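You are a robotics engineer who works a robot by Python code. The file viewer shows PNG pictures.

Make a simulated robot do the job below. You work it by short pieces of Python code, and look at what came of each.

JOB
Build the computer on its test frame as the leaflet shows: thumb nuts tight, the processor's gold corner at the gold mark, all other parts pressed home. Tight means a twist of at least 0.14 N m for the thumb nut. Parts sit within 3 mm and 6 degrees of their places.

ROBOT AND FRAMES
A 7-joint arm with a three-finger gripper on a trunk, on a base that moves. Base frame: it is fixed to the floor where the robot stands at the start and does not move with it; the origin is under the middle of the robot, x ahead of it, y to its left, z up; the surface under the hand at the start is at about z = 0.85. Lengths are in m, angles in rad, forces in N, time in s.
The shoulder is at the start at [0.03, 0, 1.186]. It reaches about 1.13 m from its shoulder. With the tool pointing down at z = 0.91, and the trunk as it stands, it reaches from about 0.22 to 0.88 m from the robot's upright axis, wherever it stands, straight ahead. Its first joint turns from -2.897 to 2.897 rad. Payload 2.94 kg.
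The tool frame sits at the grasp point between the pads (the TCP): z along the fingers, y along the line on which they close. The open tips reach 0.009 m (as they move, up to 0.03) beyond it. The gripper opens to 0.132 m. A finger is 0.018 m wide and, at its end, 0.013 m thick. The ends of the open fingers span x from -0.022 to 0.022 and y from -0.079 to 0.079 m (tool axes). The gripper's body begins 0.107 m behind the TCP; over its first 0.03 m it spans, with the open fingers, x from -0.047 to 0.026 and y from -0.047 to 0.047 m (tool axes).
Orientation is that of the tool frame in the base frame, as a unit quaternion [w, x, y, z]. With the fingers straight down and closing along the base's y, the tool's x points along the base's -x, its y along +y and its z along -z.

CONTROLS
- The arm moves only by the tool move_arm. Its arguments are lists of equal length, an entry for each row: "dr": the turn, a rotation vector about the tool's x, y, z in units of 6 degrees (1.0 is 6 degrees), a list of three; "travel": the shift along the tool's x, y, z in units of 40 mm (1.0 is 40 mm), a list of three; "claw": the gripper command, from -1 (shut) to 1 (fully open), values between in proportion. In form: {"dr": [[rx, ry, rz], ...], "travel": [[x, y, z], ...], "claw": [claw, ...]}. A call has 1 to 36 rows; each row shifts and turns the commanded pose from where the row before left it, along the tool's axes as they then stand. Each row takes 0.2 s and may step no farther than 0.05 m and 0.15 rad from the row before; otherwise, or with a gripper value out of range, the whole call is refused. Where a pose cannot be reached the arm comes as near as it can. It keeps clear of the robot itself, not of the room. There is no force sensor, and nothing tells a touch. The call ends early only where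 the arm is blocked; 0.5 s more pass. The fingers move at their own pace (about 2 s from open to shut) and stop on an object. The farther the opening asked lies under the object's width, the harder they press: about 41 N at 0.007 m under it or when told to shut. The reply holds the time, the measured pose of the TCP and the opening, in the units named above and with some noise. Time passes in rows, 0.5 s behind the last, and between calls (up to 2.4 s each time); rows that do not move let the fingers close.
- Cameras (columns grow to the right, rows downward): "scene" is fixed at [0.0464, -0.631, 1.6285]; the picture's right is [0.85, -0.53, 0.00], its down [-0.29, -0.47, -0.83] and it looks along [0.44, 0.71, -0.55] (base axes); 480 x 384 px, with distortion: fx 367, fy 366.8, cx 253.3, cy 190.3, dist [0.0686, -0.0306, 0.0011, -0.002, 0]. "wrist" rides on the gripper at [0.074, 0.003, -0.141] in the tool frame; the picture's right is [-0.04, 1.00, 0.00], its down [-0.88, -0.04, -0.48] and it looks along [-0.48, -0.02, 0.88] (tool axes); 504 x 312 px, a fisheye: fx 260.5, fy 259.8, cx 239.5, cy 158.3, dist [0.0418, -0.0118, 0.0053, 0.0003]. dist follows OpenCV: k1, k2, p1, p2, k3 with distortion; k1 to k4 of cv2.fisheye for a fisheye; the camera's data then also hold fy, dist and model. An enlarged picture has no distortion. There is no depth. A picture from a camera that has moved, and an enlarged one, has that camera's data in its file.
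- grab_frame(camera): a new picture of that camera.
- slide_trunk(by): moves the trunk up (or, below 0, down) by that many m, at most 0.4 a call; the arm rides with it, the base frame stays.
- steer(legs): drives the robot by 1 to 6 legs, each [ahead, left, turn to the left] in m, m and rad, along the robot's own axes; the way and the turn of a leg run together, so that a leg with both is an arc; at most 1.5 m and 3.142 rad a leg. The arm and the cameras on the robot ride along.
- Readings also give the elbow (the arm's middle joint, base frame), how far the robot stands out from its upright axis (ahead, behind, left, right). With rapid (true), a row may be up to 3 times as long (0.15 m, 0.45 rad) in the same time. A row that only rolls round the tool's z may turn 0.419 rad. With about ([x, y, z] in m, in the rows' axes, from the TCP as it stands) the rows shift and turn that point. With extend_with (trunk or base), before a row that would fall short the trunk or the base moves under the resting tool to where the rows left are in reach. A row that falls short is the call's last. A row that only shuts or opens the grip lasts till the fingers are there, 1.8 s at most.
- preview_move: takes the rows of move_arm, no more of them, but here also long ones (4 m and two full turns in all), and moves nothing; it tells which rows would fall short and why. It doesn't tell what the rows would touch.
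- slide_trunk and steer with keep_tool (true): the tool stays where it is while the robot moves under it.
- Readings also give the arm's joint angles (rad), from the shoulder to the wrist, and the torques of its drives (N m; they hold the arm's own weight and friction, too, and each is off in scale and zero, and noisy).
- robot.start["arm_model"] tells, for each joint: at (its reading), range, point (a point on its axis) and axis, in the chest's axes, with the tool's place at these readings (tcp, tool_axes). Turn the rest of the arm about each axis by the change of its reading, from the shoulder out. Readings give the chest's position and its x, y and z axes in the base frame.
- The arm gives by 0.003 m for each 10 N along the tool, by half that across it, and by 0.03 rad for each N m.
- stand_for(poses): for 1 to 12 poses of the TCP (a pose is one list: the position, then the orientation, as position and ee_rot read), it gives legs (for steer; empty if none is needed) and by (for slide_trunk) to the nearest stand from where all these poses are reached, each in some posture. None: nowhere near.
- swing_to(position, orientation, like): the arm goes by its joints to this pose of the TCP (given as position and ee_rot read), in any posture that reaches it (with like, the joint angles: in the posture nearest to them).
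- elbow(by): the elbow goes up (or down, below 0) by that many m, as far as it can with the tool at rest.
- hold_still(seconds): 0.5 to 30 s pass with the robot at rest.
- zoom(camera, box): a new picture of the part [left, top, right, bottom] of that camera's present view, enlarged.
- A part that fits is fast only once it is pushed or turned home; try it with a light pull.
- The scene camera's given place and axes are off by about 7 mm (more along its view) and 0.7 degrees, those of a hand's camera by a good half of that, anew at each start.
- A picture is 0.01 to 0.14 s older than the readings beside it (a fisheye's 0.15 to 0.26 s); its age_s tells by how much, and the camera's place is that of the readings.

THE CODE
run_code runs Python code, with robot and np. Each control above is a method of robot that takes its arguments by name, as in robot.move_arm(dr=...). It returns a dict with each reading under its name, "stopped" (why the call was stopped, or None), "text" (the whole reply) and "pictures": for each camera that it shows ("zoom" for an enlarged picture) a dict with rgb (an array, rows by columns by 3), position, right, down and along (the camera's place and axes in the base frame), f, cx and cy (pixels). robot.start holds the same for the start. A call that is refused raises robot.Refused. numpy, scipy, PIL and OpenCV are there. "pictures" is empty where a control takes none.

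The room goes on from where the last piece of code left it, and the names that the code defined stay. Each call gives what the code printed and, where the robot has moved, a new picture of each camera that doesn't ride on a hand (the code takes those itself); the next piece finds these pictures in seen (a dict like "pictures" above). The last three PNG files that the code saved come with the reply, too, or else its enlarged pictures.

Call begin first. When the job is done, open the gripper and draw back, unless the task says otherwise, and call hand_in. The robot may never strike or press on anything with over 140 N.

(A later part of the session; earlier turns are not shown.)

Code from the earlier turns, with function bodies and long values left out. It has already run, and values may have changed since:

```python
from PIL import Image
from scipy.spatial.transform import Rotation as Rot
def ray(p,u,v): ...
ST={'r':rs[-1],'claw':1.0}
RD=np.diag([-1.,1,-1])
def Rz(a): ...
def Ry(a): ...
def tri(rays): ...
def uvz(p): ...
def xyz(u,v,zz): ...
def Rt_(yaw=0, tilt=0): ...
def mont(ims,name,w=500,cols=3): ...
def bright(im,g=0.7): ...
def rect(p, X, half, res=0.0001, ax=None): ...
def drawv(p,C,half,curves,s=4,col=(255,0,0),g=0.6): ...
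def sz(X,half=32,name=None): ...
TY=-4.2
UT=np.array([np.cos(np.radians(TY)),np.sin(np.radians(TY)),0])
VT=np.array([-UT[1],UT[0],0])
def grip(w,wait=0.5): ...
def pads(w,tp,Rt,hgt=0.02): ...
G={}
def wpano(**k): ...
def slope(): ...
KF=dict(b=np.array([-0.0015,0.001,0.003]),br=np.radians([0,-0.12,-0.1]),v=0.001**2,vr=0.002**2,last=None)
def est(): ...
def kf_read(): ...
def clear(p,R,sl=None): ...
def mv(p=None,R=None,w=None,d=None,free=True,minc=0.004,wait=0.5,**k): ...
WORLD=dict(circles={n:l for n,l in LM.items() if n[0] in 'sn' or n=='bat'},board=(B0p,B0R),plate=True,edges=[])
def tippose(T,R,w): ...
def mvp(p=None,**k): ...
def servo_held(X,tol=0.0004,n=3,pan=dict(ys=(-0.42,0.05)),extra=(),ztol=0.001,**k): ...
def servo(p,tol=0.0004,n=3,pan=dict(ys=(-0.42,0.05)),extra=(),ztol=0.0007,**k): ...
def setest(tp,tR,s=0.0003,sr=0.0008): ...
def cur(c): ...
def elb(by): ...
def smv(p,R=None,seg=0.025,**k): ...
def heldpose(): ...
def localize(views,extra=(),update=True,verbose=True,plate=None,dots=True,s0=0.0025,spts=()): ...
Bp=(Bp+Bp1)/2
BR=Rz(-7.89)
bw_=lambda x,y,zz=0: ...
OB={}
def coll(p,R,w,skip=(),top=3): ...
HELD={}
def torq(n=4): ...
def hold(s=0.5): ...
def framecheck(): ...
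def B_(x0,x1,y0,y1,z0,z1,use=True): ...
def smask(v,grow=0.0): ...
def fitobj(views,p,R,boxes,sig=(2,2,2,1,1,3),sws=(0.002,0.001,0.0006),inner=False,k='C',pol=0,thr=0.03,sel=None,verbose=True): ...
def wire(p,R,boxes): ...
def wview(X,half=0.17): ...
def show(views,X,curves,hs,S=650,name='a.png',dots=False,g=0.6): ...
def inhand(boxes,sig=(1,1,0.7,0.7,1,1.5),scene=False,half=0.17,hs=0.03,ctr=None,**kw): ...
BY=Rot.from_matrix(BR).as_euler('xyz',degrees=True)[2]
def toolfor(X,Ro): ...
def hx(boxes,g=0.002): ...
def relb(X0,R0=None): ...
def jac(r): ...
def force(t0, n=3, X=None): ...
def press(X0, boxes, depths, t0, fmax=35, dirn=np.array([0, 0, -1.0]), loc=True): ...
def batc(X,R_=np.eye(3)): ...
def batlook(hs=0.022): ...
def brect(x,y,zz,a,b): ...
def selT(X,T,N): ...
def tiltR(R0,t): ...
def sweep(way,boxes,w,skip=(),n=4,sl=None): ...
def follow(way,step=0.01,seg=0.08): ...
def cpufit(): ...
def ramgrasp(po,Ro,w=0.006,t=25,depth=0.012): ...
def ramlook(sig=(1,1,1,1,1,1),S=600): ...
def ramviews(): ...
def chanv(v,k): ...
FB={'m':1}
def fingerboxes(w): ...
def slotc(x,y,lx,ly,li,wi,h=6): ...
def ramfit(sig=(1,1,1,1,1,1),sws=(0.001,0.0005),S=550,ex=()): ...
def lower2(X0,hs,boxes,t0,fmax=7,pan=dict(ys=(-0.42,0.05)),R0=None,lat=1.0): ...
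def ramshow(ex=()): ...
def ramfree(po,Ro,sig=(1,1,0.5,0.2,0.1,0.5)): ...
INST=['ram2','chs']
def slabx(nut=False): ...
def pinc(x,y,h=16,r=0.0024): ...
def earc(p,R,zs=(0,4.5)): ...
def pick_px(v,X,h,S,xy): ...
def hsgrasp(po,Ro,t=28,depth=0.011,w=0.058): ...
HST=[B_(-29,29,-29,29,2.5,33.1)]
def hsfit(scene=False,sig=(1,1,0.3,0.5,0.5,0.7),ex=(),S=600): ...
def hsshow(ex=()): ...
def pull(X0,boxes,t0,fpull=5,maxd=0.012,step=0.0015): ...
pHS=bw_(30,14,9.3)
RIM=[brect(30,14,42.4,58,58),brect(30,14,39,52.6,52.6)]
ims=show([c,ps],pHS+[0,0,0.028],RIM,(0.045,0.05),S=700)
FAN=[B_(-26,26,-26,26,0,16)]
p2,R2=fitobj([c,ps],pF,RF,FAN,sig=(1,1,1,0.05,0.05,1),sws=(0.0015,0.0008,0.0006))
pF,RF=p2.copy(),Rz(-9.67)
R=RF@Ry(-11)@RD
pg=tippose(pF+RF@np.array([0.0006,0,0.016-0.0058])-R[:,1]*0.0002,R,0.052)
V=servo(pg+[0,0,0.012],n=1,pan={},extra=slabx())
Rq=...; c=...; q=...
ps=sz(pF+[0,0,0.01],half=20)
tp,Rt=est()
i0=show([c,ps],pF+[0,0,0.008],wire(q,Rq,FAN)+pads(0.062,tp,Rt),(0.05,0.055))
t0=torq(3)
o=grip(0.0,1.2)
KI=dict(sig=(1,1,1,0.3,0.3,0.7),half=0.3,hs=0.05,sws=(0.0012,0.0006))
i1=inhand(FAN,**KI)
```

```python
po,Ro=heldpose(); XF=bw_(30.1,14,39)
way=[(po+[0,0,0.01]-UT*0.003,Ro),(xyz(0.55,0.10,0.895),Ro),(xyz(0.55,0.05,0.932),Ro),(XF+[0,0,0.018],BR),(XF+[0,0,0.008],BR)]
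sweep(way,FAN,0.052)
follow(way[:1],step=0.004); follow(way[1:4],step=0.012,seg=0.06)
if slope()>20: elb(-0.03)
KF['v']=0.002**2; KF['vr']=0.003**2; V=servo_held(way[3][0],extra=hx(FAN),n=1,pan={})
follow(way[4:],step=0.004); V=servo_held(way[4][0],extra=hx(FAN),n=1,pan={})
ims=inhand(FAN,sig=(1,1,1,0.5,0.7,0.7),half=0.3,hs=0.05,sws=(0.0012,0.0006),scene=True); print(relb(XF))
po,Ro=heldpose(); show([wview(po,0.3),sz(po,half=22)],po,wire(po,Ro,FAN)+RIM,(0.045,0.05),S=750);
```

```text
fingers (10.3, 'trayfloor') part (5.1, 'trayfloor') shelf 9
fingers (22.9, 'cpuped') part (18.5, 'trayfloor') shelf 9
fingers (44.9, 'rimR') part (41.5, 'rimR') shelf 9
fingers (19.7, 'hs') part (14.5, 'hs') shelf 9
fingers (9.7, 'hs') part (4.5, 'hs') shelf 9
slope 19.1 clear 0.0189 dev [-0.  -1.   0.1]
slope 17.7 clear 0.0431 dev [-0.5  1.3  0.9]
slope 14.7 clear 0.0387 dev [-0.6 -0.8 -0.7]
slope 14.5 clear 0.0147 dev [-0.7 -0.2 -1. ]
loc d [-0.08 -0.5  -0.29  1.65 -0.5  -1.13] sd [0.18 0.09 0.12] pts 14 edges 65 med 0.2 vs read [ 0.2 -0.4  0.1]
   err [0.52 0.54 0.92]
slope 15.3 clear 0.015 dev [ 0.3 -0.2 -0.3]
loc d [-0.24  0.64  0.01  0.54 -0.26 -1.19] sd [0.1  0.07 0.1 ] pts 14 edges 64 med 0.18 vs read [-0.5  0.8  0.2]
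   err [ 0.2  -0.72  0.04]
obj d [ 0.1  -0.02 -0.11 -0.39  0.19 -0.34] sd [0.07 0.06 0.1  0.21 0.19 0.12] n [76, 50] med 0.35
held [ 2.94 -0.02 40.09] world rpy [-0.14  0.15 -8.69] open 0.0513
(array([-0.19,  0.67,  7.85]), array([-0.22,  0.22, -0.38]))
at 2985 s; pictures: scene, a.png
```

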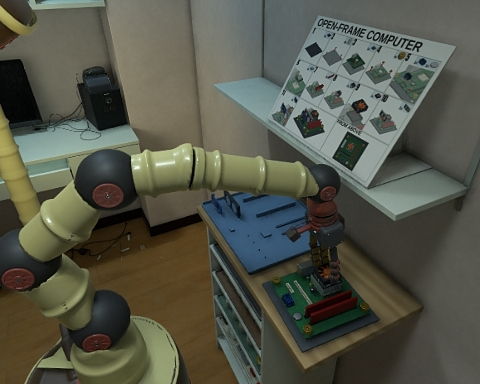

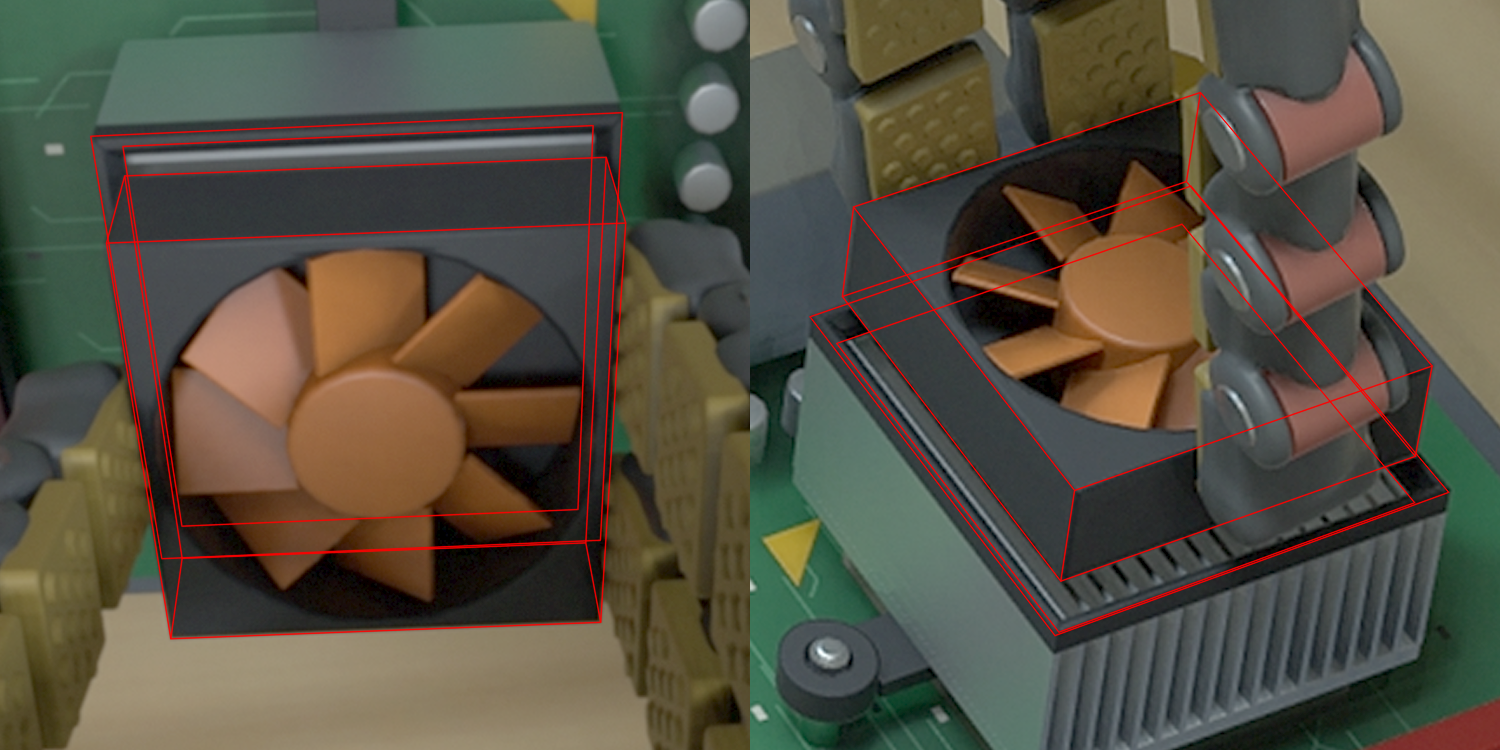

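```python
p,R=toolfor(XF+[0,0,0.0052],BR); mv(p,R,step=0.002); V=servo_held(XF+[0,0,0.005],extra=hx(FAN),n=3,tol=0.00035,ztol=0.001,pan={}); print(relb(XF)); t0=torq(4)
ok=lower2(XF,[0.0033,0.002,0.0008,0.0],FAN,t0,pan={},lat=0.7,fmax=5)
d,a=relb(XF)
if d[2]<1.2:
    dn=press(XF,FAN,[0.002,0.004,0.0065,0.008],t0,fmax=17); mvp(d=[0,0,dn-0.001],step=0.002,free=False); pull(XF,FAN,t0,fpull=5)
po,Ro=XF,BR; show([sz(po,half=22)],po,wire(po,Ro,FAN),(0.05,),S=750);
```

```text
loc d [-0.03 -0.48  0.11 -3.45 -0.39  1.3 ] sd [0.09 0.07 0.1 ] pts 14 edges 59 med 0.19 vs read [0.2 0.3 0.4]
   err [ 0.03  0.79 -0.28]
loc d [ 0.14  0.1   0.65 -1.05 -0.5  -0.26] sd [0.09 0.07 0.09] pts 14 edges 65 med 0.18 vs read [-0.1  0.4  0.8]
   err [-0.18  0.13 -0.69]
(array([ 0.21, -0.09,  5.69]), array([-0.41, -0.12,  0.11]))
   err [ 0.08 -0.17  0.56]
h 3.3 [-0.1   0.16  2.74] [-0.42 -0.15  0.11] [ 0.3  0.2 -0.2] 0.0513
   err [ 0.04 -0.18 -0.67]
h 2.0 [-0.06  0.18  2.67] [-0.43 -0.15  0.11] [ 0.2 -0.2  0.3] 0.0513
   err [-0.01  0.02 -1.16]
h 0.8 [ 0.01 -0.01  1.96] [-0.36 -0.16  0.03] [1.6 0.2 0.5] 0.0513
   err [-0.15 -0.06  0.22]
h 0.0 [ 0.14  0.08 -0.23] [-0.4  -0.17  0.01] [2.5 1.1 2.2] 0.0513
d 2.0 F [ 3.1 -0.7  6.4] [ 0.15  0.09 -0.29] 0.0513
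d 4.0 F [-1.9 -1.  10.6] [ 0.16  0.1  -0.28] 0.0513
d 6.5 F [-0.9  1.  13.1] [ 0.16  0.09 -0.3 ] 0.0513
!! reading off by [-0.  -0.1  7.2]
d 8.0 F [-1.8  0.4 16.9] [ 0.17  0.09 -0.31] 0.0513
d 1.5 F [ 4.2 -0.4  0.6] [ 0.17  0.09 -0.3 ] 0.0513
d 1.5 F [ 1.8  0.7 -0.5] [ 0.18  0.08 -0.29] 0.0513
d 1.5 F [ 0.9  1.2 -4.2] [ 0.2   0.09 -0.3 ] 0.0513
d 1.5 F [-0.3  0.1  0.2] [-0.73 -0.24  2.9 ] 0.0513
after [1.2 0.9 3.1]
at 3027 s; pictures: scene, a.png
```

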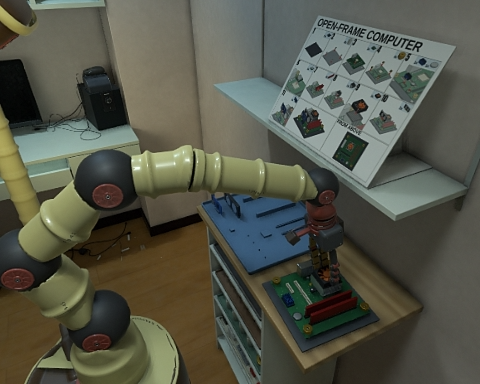

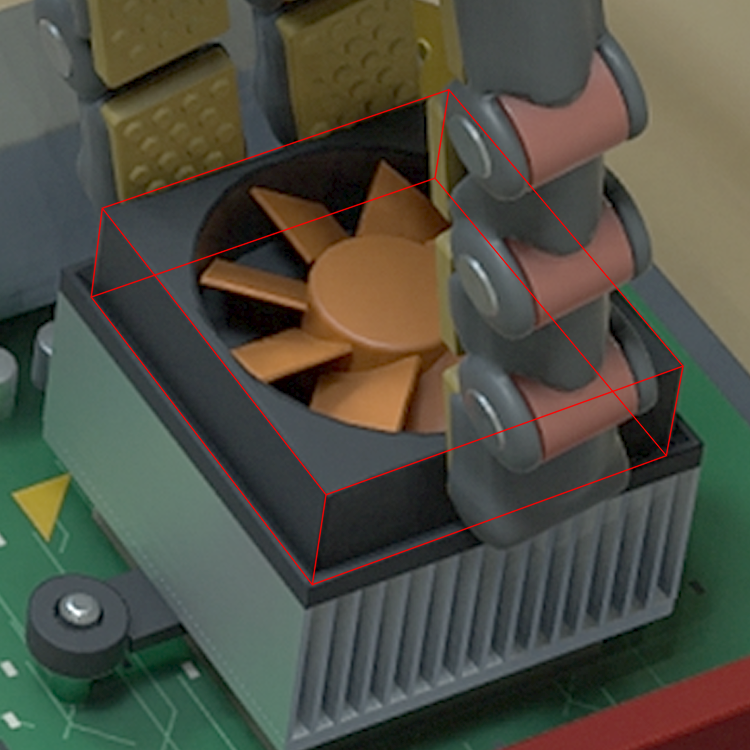

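```python
dn=press(XF,FAN,[0.001,0.003,0.006,0.008],t0,fmax=18)
mvp(d=[0,0,dn],step=0.002,free=False); done=0
for i in range(5):
    press(XF,FAN,[0.0008],t0,dirn=np.array([0,0,1.]),fmax=99); done+=0.0008; F=force(t0,3); print('   F',F.round(1),'reading-aim',round((np.mean([hold()['position'][2] for _ in range(3)])-est()[0][2])*1000,1))
    if F[2]<-1.8: break
dn=press(XF,FAN,[done+0.002,done+0.005],t0,fmax=15); mvp(d=[0,0,dn-done-0.0003],step=0.002,free=False); print(force(t0).round(1))
show([sz(XF,half=22)],XF,wire(XF,BR,FAN),(0.05,),S=600);
```

```text
d 1.0 F [0.5 0.6 5.3] [ 0.18  0.09 -0.33] 0.0513
d 3.0 F [-0.4  0.6  8.7] [ 0.19  0.09 -0.33] 0.0513
d 6.0 F [-1.2  0.6 13.3] [ 0.21  0.1  -0.35] 0.0513
!! reading off by [ 0.3 -0.6  6.2]
d 8.0 F [-2.3  0.5 16.9] [ 0.2   0.1  -0.35] 0.0513
d 0.8 F [ 4.4 -0.7  1. ] [ 0.19  0.1  -0.34] 0.0513
   F [ 4.5 -0.7  1.1] reading-aim -2.6
d 0.8 F [ 1.6  0.9 -1. ] [ 0.21  0.1  -0.35] 0.0513
   F [ 1.7  0.8 -0.9] reading-aim -3.4
d 0.8 F [ 1.3  1.2 -4.1] [ 0.22  0.09 -0.34] 0.0513
   F [ 0.8  1.1 -4. ] reading-aim -4.2
d 4.4 F [ 2.1 -0.1  4.8] [ 0.2   0.11 -0.35] 0.0513
d 7.4 F [-1.6  1.1 10.3] [ 0.22  0.1  -0.37] 0.0513
[-0.2  0.9  3.4]
at 3064 s; pictures: scene, a.png
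```

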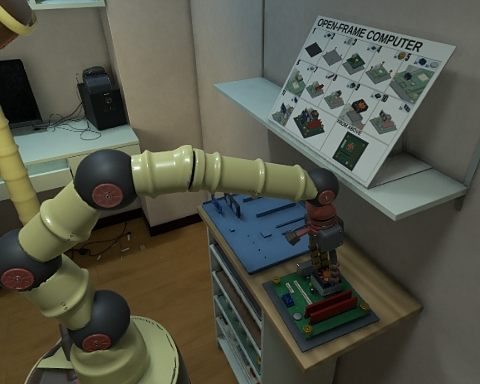

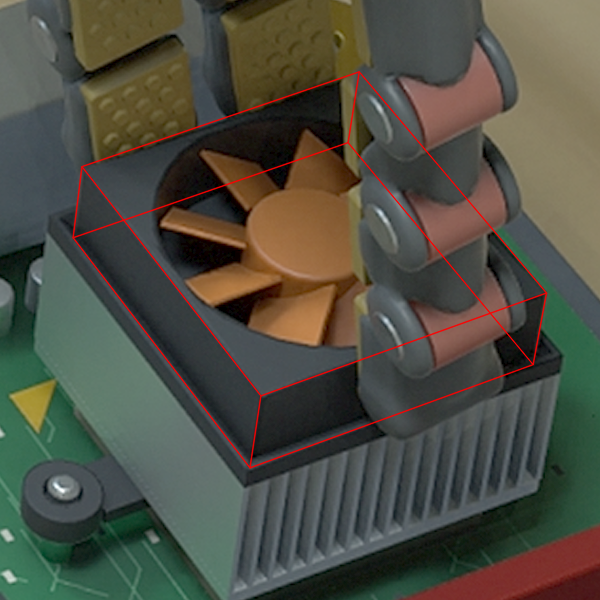

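```python
mvp(d=[0,0,0.0007],free=False); grip(0.062,0.8); HELD.clear(); KF['b']=KF['b']+(np.mean([np.array(hold()['position']) for i in range(3)],0)-est()[0]); KF['v']=0.0015**2
OB['fan']=('b',bw_(30,14,46.8),BR.copy(),np.array([0.026,0.026,0.008])); INST.append('fan')
mvp(d=[0,0,0.016],step=0.004,free=False)
R=Rt_(BY-TY,8); smv(tippose(bw_(-40,30,75),R,0.09),R,w=0.09,seg=0.1); grip(0.09,0.5)
KF['v']=0.002**2; KF['vr']=0.004**2; V=wpano(); localize(V,slabx()); framecheck()
c=wview(XF,0.3); ps=sz(XF,half=24); p2,R2=fitobj([c,ps],XF,BR,FAN,sig=(1,1,1,0.5,0.5,0.5),sws=(0.0012,0.0006),sel=lambda X,T,N:X[:,2]>0.005); print((p2-Bp)@BR*1000)
ax=(BR[:,0],BR[:,1]); c1=wview(bw_(-45,50,6),0.2); c2=wview(bw_(-34,-5,6),0.2)
ims=show([ps],XF,[],(0.06,),S=600)+[bright(rect(c1,bw_(-46,48,5.8),(0.024,0.024),8e-5,ax),0.8),bright(rect(c2,bw_(-34,-5,5.8),(0.024,0.024),8e-5,ax),0.8)]
mont(ims,'a.png',w=600)
print(OB['gpu'],OB['net'])
```

```text
slope 14.3 clear 0.0641 dev [-1.3  2.9  0.1]
loc d [ 1.79  1.03  1.   -0.67 -0.03  1.12] sd [0.1  0.1  0.09] pts 25 edges 113 med 0.19 vs read [1.9 0.6 1.1]
scene shift [-0.226 -0.174  0.049] n 40 med 0.39
obj d [ 0.01  0.06 -0.09 -0.65  0.18 -0.13] sd [0.07 0.04 0.1  0.16 0.28 0.1 ] n [84, 45] med 0.37
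[30.1104 14.0555 38.9097]
('b', array([0.5344, 0.3072, 0.885 ]), array([[ 0.9973,  0.0732,  0.    ],
       [-0.0732,  0.9973, -0.    ],
       [-0.    ,  0.    ,  1.    ]]), array([0.0065, 0.0625, 0.032 ])) ('b', array([0.49  , 0.334 , 0.8785]), array([[ 0.9973,  0.0732,  0.    ],
       [-0.0732,  0.9973, -0.    ],
       [-0.    ,  0.    ,  1.    ]]), array([0.0062, 0.039 , 0.0255]))
at 3072 s; pictures: scene, a.png
```

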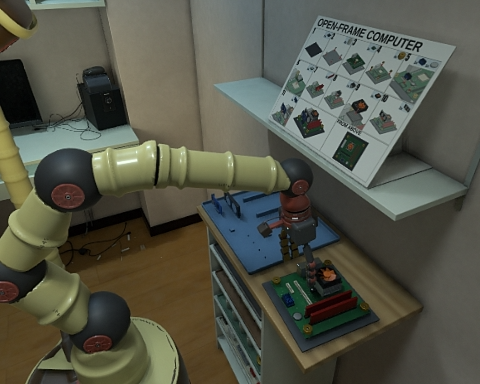

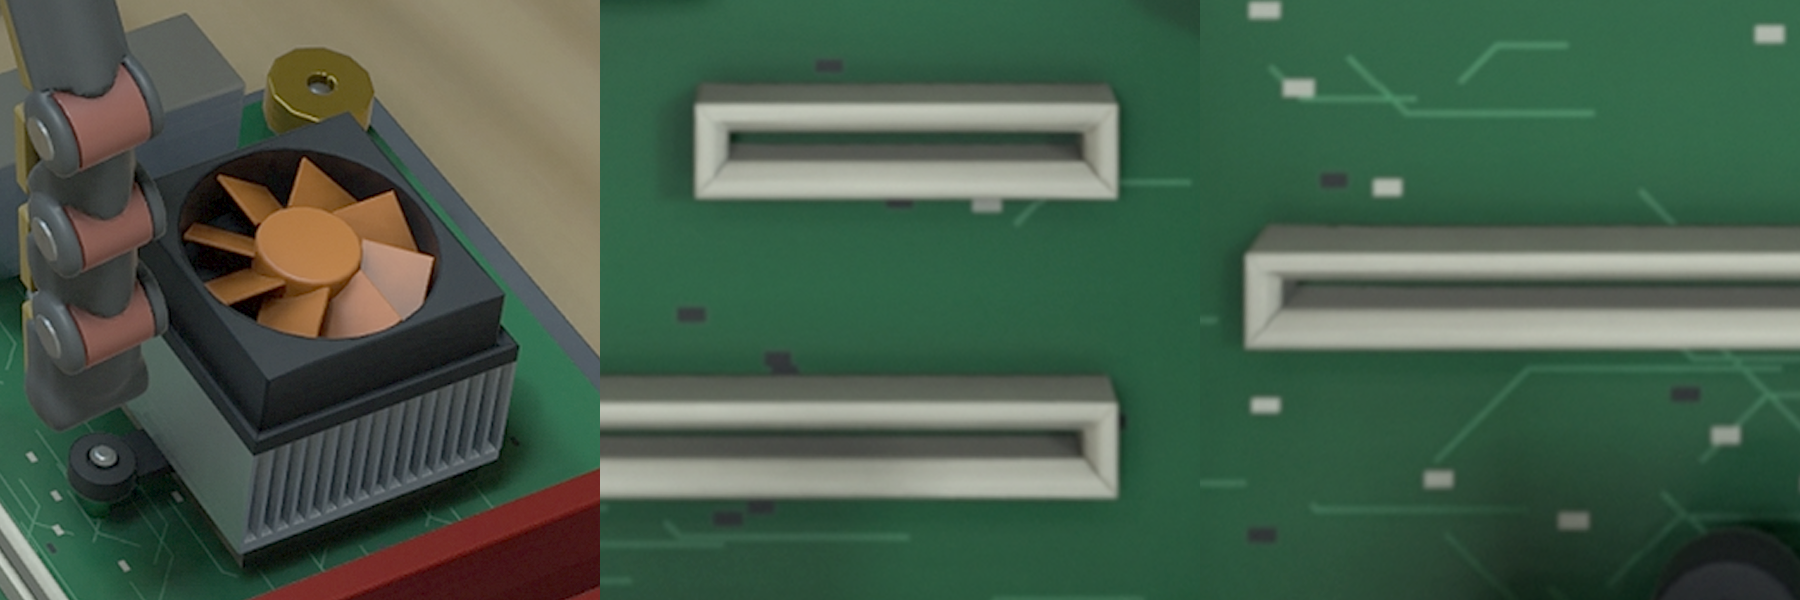

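```python
R=Rt_(0,10); smv(tippose(xyz(0.48,0.12,0.96),R,0.13),R,seg=0.2,w=0.13); smv(tippose(xyz(0.485,0.335,0.955),R,0.13),R,seg=0.25); grip(0.13,0.5)
KF['v']=0.0012**2; KF['vr']=0.002**2
for i in range(5): hold(); kf_read()
Vg=wpano(); Vg=cur(Vg); Vg['w']=0.13; Xg=xyz(0.51,0.345,0.88)
pg1=sz(xyz(0.51,0.31,0.88),half=16); pg2=sz(xyz(0.49,0.385,0.88),half=16)
ims=show([Vg],xyz(0.49,0.345,0.88),[],(0.085,),S=900,g=0.5)+[bright(pg1['rgb'],0.5),bright(pg2['rgb'],0.5)]
Image.fromarray(ims[0]).save('a.png'); mont(ims[1:],'b.png',w=800,cols=2)
```

```text
slope 15.5 clear 0.0886 dev [ 4.  -2.4  2.4]
!! reading off by [4.4 0.6 5.9]
slope 15.5 clear 0.0846 dev [4.4 0.6 5.9]
at 3082 s; pictures: scene, a.png, b.png
```

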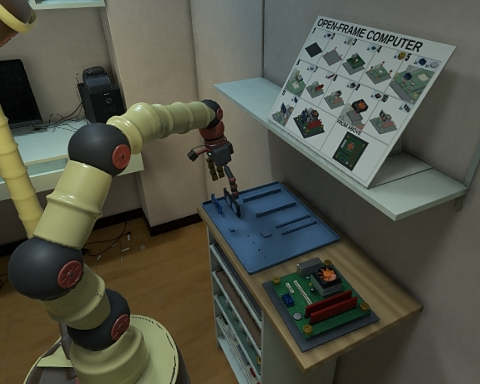

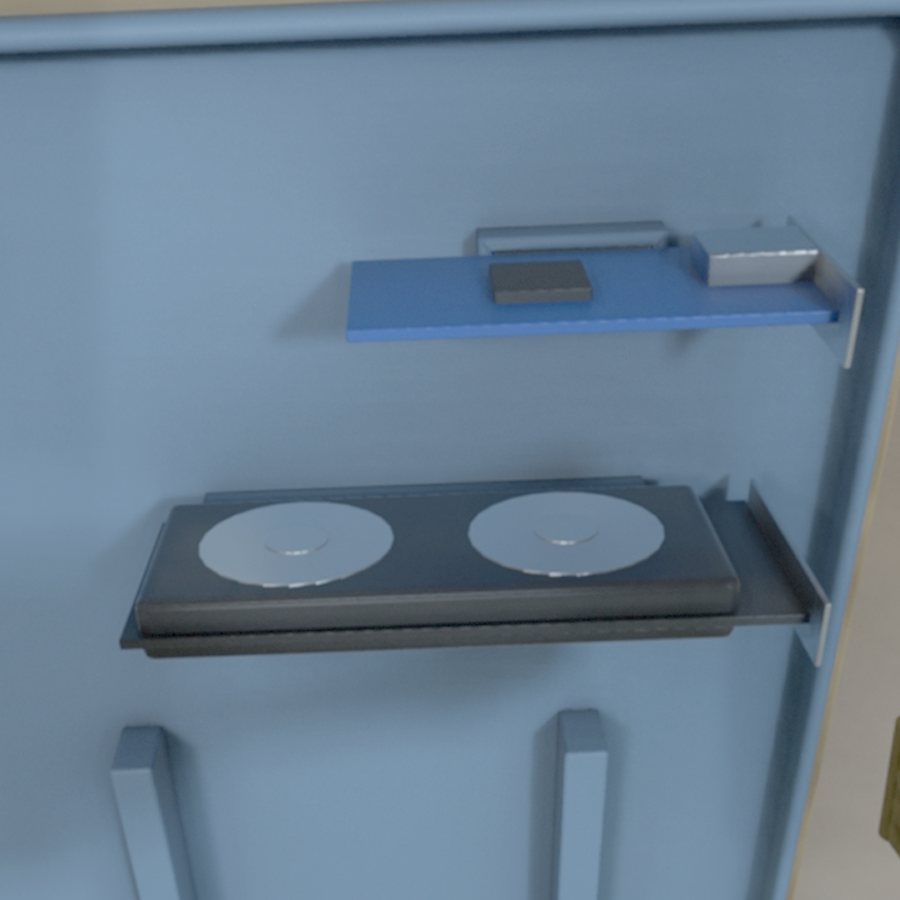

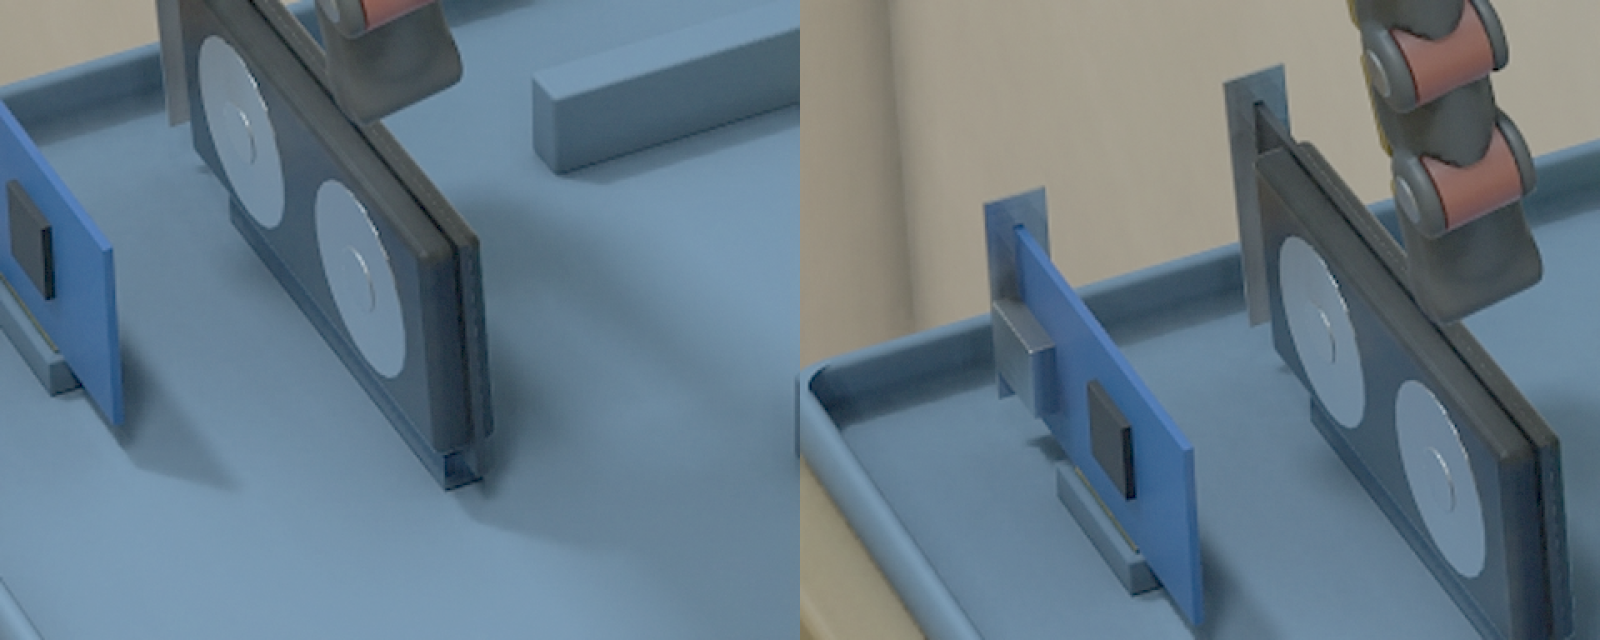

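```python
Xcg=xyz(0.49,0.345,0.88)
def wr(xy): return ray(Vg,*pick_px(Vg,Xcg,0.085,900,xy))
def sr(v,xy,off=0): k_=v['rgb'].shape[1]/800; return ray(v,(xy[0]-off+0.5)*k_-0.5,(xy[1]+0.5)*k_-0.5)
def T2(nm,a,b): X,r=tri([a,b]); print(nm,(uvz(X)*1000).round(1),r); return X
T2('gpu pcb top R',wr((121,645)),sr(pg1,(476,238)))
T2('gpu shroud ftR',wr((138,605)),sr(pg1,(420,262)))
T2('gpu shroud fbR',wr((176,506)),sr(pg1,(437,453)))
T2('gpu holder fbR',wr((207,493)),sr(pg1,(446,488)))
T2('gpu holder fbL',wr((641,476)),sr(pg1,(232,222)))
T2('gpu shroud ftL',wr((738,581)),sr(pg2,(1257,157),800))
T2('gpu br top f',wr((828,603)),sr(pg2,(1224,82),800))
T2('gpu br top r',wr((819,665)),sr(pg2,(1284,65),800))
T2('gpu br bot f',wr((754,481)),sr(pg2,(1249,325),800))
T2('gpu pcb top L',wr((807,619)),sr(pg2,(1259,103),800))
T2('net pcb top R',wr((347,337)),sr(pg2,(1187,448),800))
T2('net pcb bot R',wr((353,262)),sr(pg2,(1194,624),800))
T2('net pcb top L',wr((838,317)),sr(pg2,(1018,227),800))
T2('net holder fbR',wr((478,228)),sr(pg2,(1132,596),800))
T2('net holder fbL',wr((662,222)),sr(pg2,(1060,497),800))
T2('net br top f',wr((861,290)),sr(pg2,(983,204),800))
T2('net br top r',wr((848,366)),sr(pg2,(1045,186),800))
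T2('net br bot f',wr((792,216)),sr(pg2,(1000,400),800))
T2('net rj ftR',wr((708,254)),sr(pg2,(1031,351),800))
T2('net rj fbR',wr((697,231)),sr(pg2,(1036,420),800))
T2('net chip ftR',wr((494,293)),sr(pg2,(1122,428),800))
def onu(r,u): o,d=r; s=(u-uvz(o)[0])/(d@UT); return (uvz(o+d*s)*1000).round(1)
def onz_(r,z_): o,d=r; return (uvz(o+d*(z_-o[2])/d[2])*1000).round(1)
for z_ in(0.908,0.910): print('backplate',z_,onz_(wr((148,657)),z_),onz_(wr((730,635)),z_))
```

```text
gpu pcb top R [512.3 286.  909.6] [1.71, 1.71]
gpu shroud ftR [504.8 289.7 906.1] [0.16, 0.16]
gpu shroud fbR [506.8 290.1 864. ] [0.47, 0.47]
gpu holder fbR [510.1 294.5 852. ] [0.71, 0.71]
gpu holder fbL [510.6 385.6 850.8] [0.49, 0.49]
gpu shroud ftL [505.5 393.6 906.1] [0.74, 0.74]
gpu br top f [505.4 406.7 914.7] [0.64, 0.64]
gpu br top r [517.7 407.3 914.4] [0.45, 0.45]
gpu br bot f [508.1 406.9 860.4] [0.26, 0.26]
gpu pcb top L [511.7 405.7 908.9] [0.49, 0.49]
net pcb top R [463.3 328.7 897.8] [0.42, 0.42]
net pcb bot R [462.6 328.7 860.1] [0.46, 0.46]
net pcb top L [463.9 406.2 896.8] [0.47, 0.47]
net holder fbR [460.1 351.7 851.6] [0.61, 0.61]
net holder fbL [460.5 385.8 851.1] [0.57, 0.57]
net br top f [457.9 406.7 903.4] [0.47, 0.47]
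net br top r [469.7 406.8 903.3] [0.71, 0.71]
net br bot f [458.3 407.2 859.8] [0.57, 0.57]
net rj ftR [457.7 387.7 883.1] [0.69, 0.69]
net rj fbR [458.2 389.  866.9] [0.59, 0.59]
net chip ftR [460.7 352.5 887.7] [0.47, 0.47]
backplate 0.908 [514.  290.1 908. ] [514.3 392.8 908. ]
backplate 0.91 [512.8 290.6 910. ] [513.1 392.2 910. ]
at 3082 s; pictures: none, as the robot has not moved
```

```python
GPU=[B_(-6.6,4.0,-50.3,53.5,12.5,54.5),B_(-0.85,0.85,-55,66.5,7.5,58),B_(-6,6,66.5,67.5,8.5,63),B_(-0.9,0.9,-42.3,42.3,0,7.5,False)]
NET=[B_(-0.9,0.9,-40,37.7,8,46),B_(-6,6,37.7,38.6,8.5,52),B_(-6.4,-0.9,19.5,37.7,15.5,31.5),B_(-3.3,-0.9,-16,0,20,36),B_(-0.9,0.9,-13.9,13.9,0,8,False)]
pG=xyz(0.5141,0.34005,0.8515); RG=Rz(TY)@Ry(-2.7); pN=xyz(0.4641,0.36875,0.8515); RN=Rz(TY)@Ry(-0.5)
print((RG@np.array([0,0,0.05])).round(4))
W=wire(pG,RG,GPU)+wire(pN,RN,NET); i0=show([Vg],Xcg,W,(0.085,),S=700,g=0.5)
R=Rt_(90,0); smv(tippose(xyz(0.5127,0.345,0.935),R,0.05),R,seg=0.2,w=0.05); grip(0.05,0.5)
for i in range(5): hold(); kf_read()
print(ST['r']['joint angles'])
c=wview(pG+RG@np.array([0,-0.02,0.04]),0.45); ps=sz(pG+[0,0,0.03],half=20)
i1=show([c,ps],pG+RG@np.array([0,-0.015,0.04]),W,(0.06,0.07),S=700,g=0.5); mont(i0+i1,'a.png',w=620)
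```

```text
[-0.0023  0.0002  0.0499]
slope 13.8 clear 0.0253 dev [ 0.2 -0.1  0.2]
[-0.541, -0.047, 0.826, 1.033, -0.003, 1.326, -0.955]
at 3089 s; pictures: scene, a.png
```

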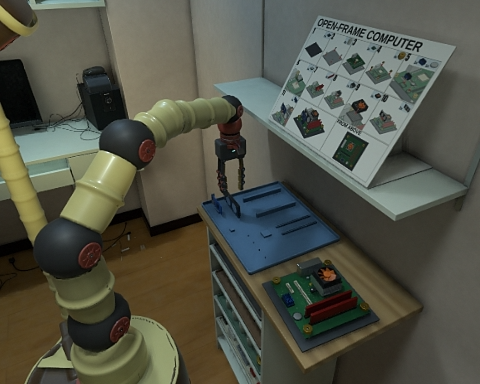

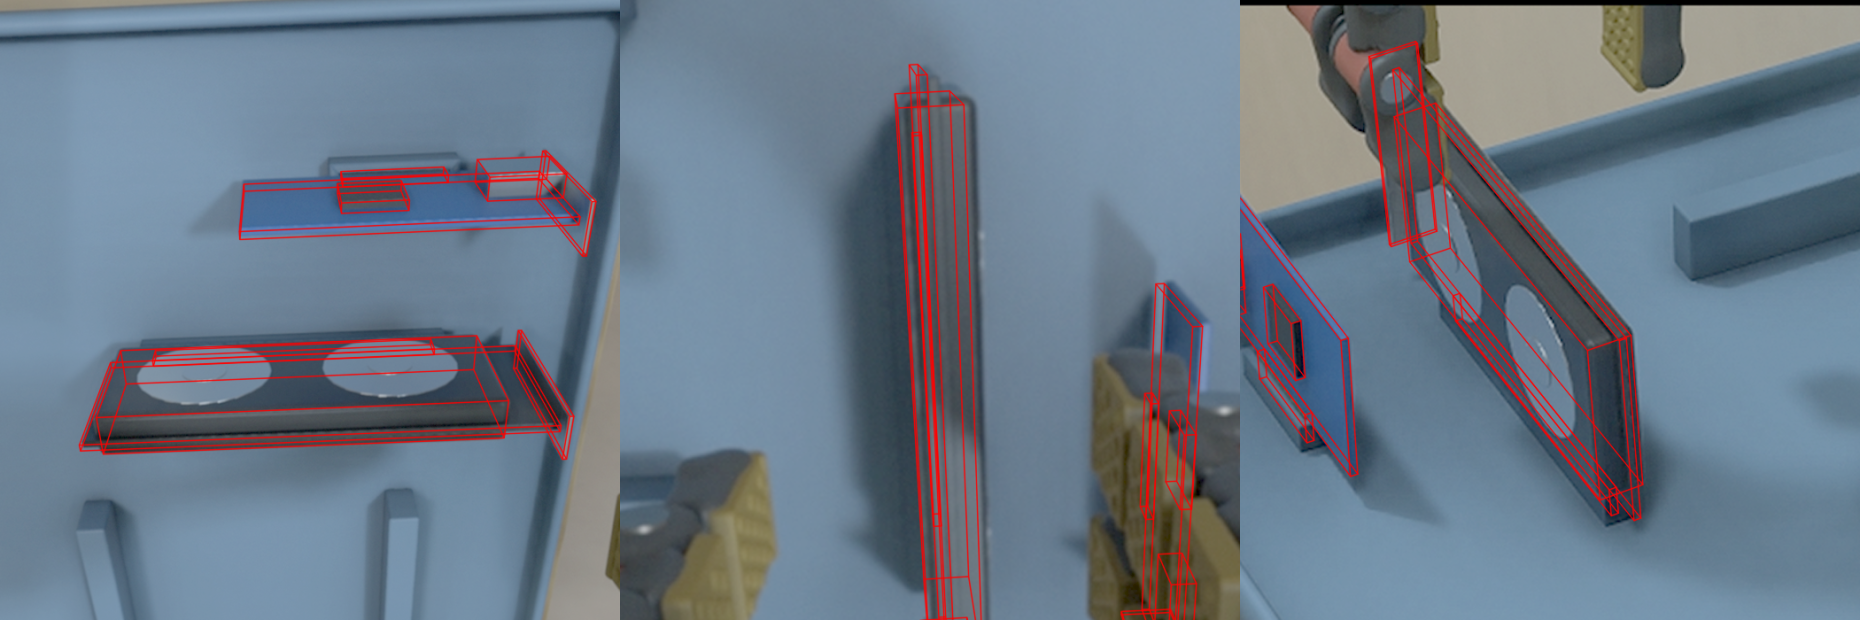

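```python
X1=pG+RG@np.array([0,-0.05,0.05]); c1=wview(X1,0.1); X2=pG+RG@np.array([0,0.06,0.058]); c2=wview(X2,0.12)
W=wire(pG,RG,GPU)
ims=show([c1,c2],X1,[],(0.016,),S=600,g=0.45)+show([c2],X2,[],(0.022,),S=600,g=0.45)+show([c1],X1,W,(0.016,),S=600,g=0.45)+show([c2],X2,W,(0.022,),S=600,g=0.45); mont(ims,'a.png',w=600,cols=2)
```

```text
at 3089 s; pictures: a.png
```

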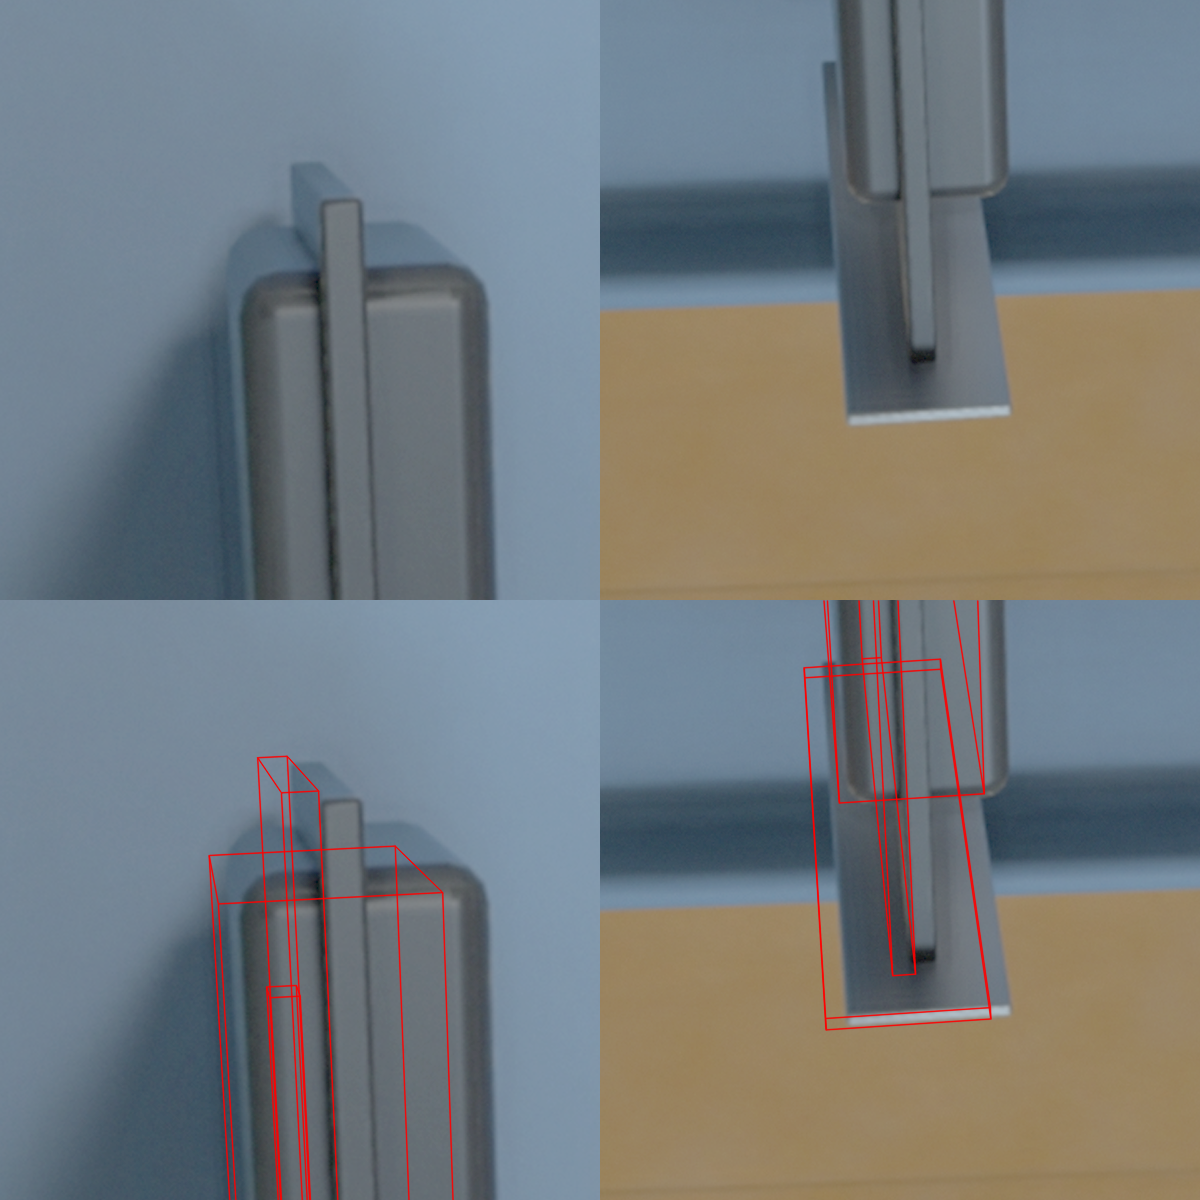

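```python
GPU=[B_(-7.0,4.6,-52,53.3,12.5,54.5),B_(-0.85,0.85,-55,66,7.5,58),B_(-5.8,5.8,66.3,67.2,8.5,63),B_(-0.9,0.9,-42.3,42.3,0,7.5,False)]
tp,Rt=est(); setest(tp+UT*0.0018-VT*0.0003,Rt,0.0005,0.002)
def gviews(po,Ro): return [wview(po+Ro@np.array(a),h) for a,h in(([0,-0.045,0.045],0.15),([0,-0.005,0.055],0.17),([0,0.055,0.05],0.15))]
def gshow(vs,po,Ro,boxes,ex=(),S=520):
    W=wire(po,Ro,boxes)+list(ex); return [drawv(v,v['position']+v['along']*0.15,245,W,S/490,g=0.5) for v in vs]
def relfix(po,Ro,boxes,views,sig=(1.5,1,0.05,0.05,0.3,0.3),sws=(0.001,0.0005)):
    vs=views(po,Ro); FB['m']=0; q,Rq=fitobj(vs,po,Ro,boxes,sig=sig,sws=sws); FB['m']=1; tp,Rt=est(); setest(tp+(po-q)*[1,1,0],Rt,0.0004,0.001); return vs,q,Rq
vs,q,Rq=relfix(pG,RG,GPU,gviews)
R=Rt_(90,0); pg=tippose(pG+Rz(TY)@np.array([-0.0012-0.0008,0.004,0.0405]),R,0.0116)
OB['gpu']=('b',pG+RG@np.array([-0.0012,0.005,0.033]),RG,np.array([0.0058,0.061,0.025])); print(coll(pg,R,0.024))
mv(pg+[0,0,0.016],R,w=0.024,step=0.008); grip(0.024,0.5); vs,q,Rq=relfix(pG,RG,GPU,gviews)
mvp(pg,step=0.005); vs,q,Rq=relfix(pG,RG,GPU,gviews); print('err',((pg-est()[0])*1000).round(2))
ps=sz(pG+[0,0,0.035],half=16); tp,Rt=est()
mont(gshow(vs,q,Rq,GPU)+show([ps],pG+[0,0,0.035],wire(pG,RG,GPU)+pads(0.024,tp,Rt),(0.05,),S=520),'a.png',w=520,cols=2)
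```

```text
obj d [-0.17  0.06 -0.03  0.01  0.39 -0.15] sd [0.04 0.05 0.05 0.05 0.05 0.02] n [55, 50, 102] med 0.38
[(4.3, 'gpu'), (12.0, 'net'), (37.1, 'trayfloor')]
obj d [-0.22 -0.45 -0.01  0.01  0.12 -0.09] sd [0.06 0.06 0.05 0.05 0.07 0.02] n [66, 40, 82] med 0.36
obj d [-0.03 -0.04  0.    0.02  0.17 -0.1 ] sd [0.06 0.06 0.05 0.05 0.07 0.02] n [62, 38, 79] med 0.47
err [ 0.37 -0.32 -0.12]
at 3093 s; pictures: scene, a.png
```

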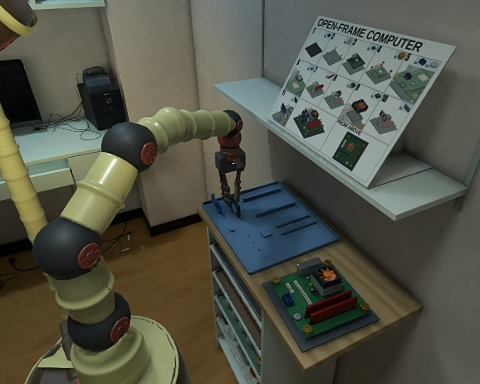

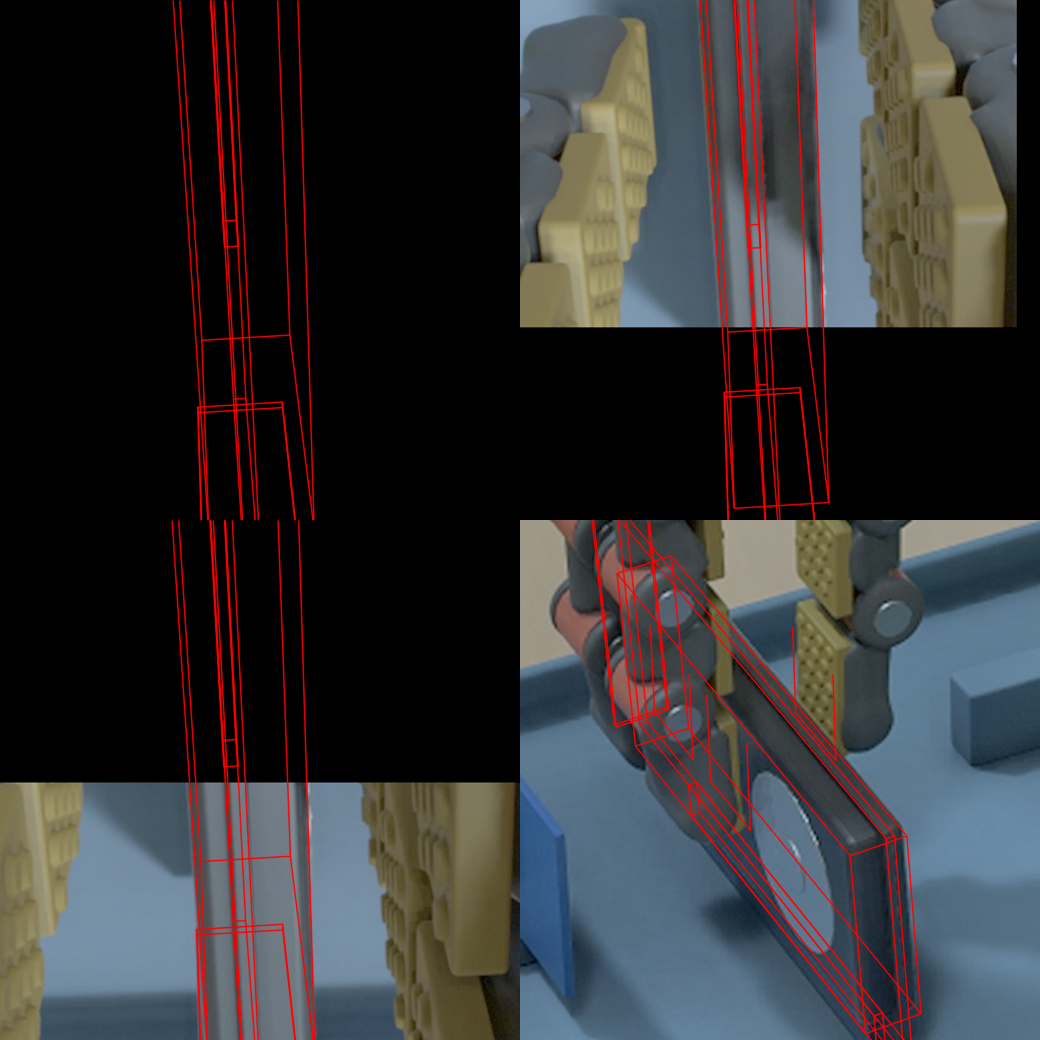

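```python
def gshow(vs,po,Ro,boxes,ex=(),S=520):
    W=wire(po,Ro,boxes)+list(ex); out=[]
    for v in vs:
        H_,W_=v['rgb'].shape[:2]; o,d=ray(v,W_/2,H_/2); out.append(drawv(v,o+d*0.15,min(H_,W_)//2-2,W,S/(min(H_,W_)-4),g=0.5))
    return out
t0=torq(3); tp,Rt=est(); HELD.update(p=Rt.T@(pG-tp),R=Rt.T@Rz(TY)); o=grip(0.0,1.5); HELD['w']=o; print(o,force(t0).round(1),HELD['p']); del OB['gpu']
OB['holdG']=('b',np.r_[pG[:2],0.8548],Rz(TY),np.array([0.004,0.046,0.0033]))
mvp(d=[0,0,0.003],step=0.001,free=False); print(force(t0).round(1)); mvp(d=[0,0,0.008],step=0.002); print(force(t0).round(1))
HELD['p'][1]=-0.0012
def cardfit(boxes,views,scene=(),sig=(1,1,0.5,0.5,0.7,0.5),sws=(0.001,0.0005),ex=(),hs=0.03,**kw):
    po,Ro=heldpose(); vs=views(po,Ro); ss=[sz(po+Ro@np.array(a),half=16) for a in scene]; FB['m']=0
    p2,R2=fitobj(vs+ss,po,Ro,boxes,sig=sig,sws=sws,**kw); FB['m']=1; tp,Rt=est(); HELD.update(p=Rt.T@(p2-tp),R=Rt.T@R2)
    print('held',(HELD['p']*1000).round(2),'rel tool',np.degrees(Rot.from_matrix(Rz(90)@RD@HELD['R']).as_rotvec()).round(2),'open',ST['r']['opening'])
    ims=gshow(vs,p2,R2,boxes,ex)
    for v,a in zip(ss,scene): ims+=show([v],p2+R2@np.array(a),wire(p2,R2,boxes)+list(ex),(hs,),S=520,g=0.5)
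    return ims
ims=cardfit(GPU,gviews,sws=(0.0015,0.0008,0.0005)); hold(3); ims=cardfit(GPU,gviews,scene=([0,-0.035,0.02],),hs=0.04); mont(ims,'a.png',w=520,cols=2)
```

```text
0.0119 [ 1.4 -0.4 -1.3] [ 0.0043 -0.0024  0.0696]
[-0.8  0.5 -1.2]
[ 0.1 -0.  -1.2]
obj d [ 1.19  1.06 -0.93 -1.17 -1.57 -0.22] sd [0.06 0.16 0.2  0.24 0.07 0.02] n [84, 31, 76] med 0.75
held [ 3.27 -2.39 70.58] rel tool [-1.2  -1.54 -0.18] open 0.0119
obj d [ 0.23 -0.36  0.22 -0.59 -0.27 -0.01] sd [0.06 0.08 0.09 0.11 0.07 0.02] n [84, 34, 69, 46] med 0.74
held [ 3.63 -2.61 70.34] rel tool [-1.8  -1.81 -0.19] open 0.0119
at 3108 s; pictures: scene, a.png
```

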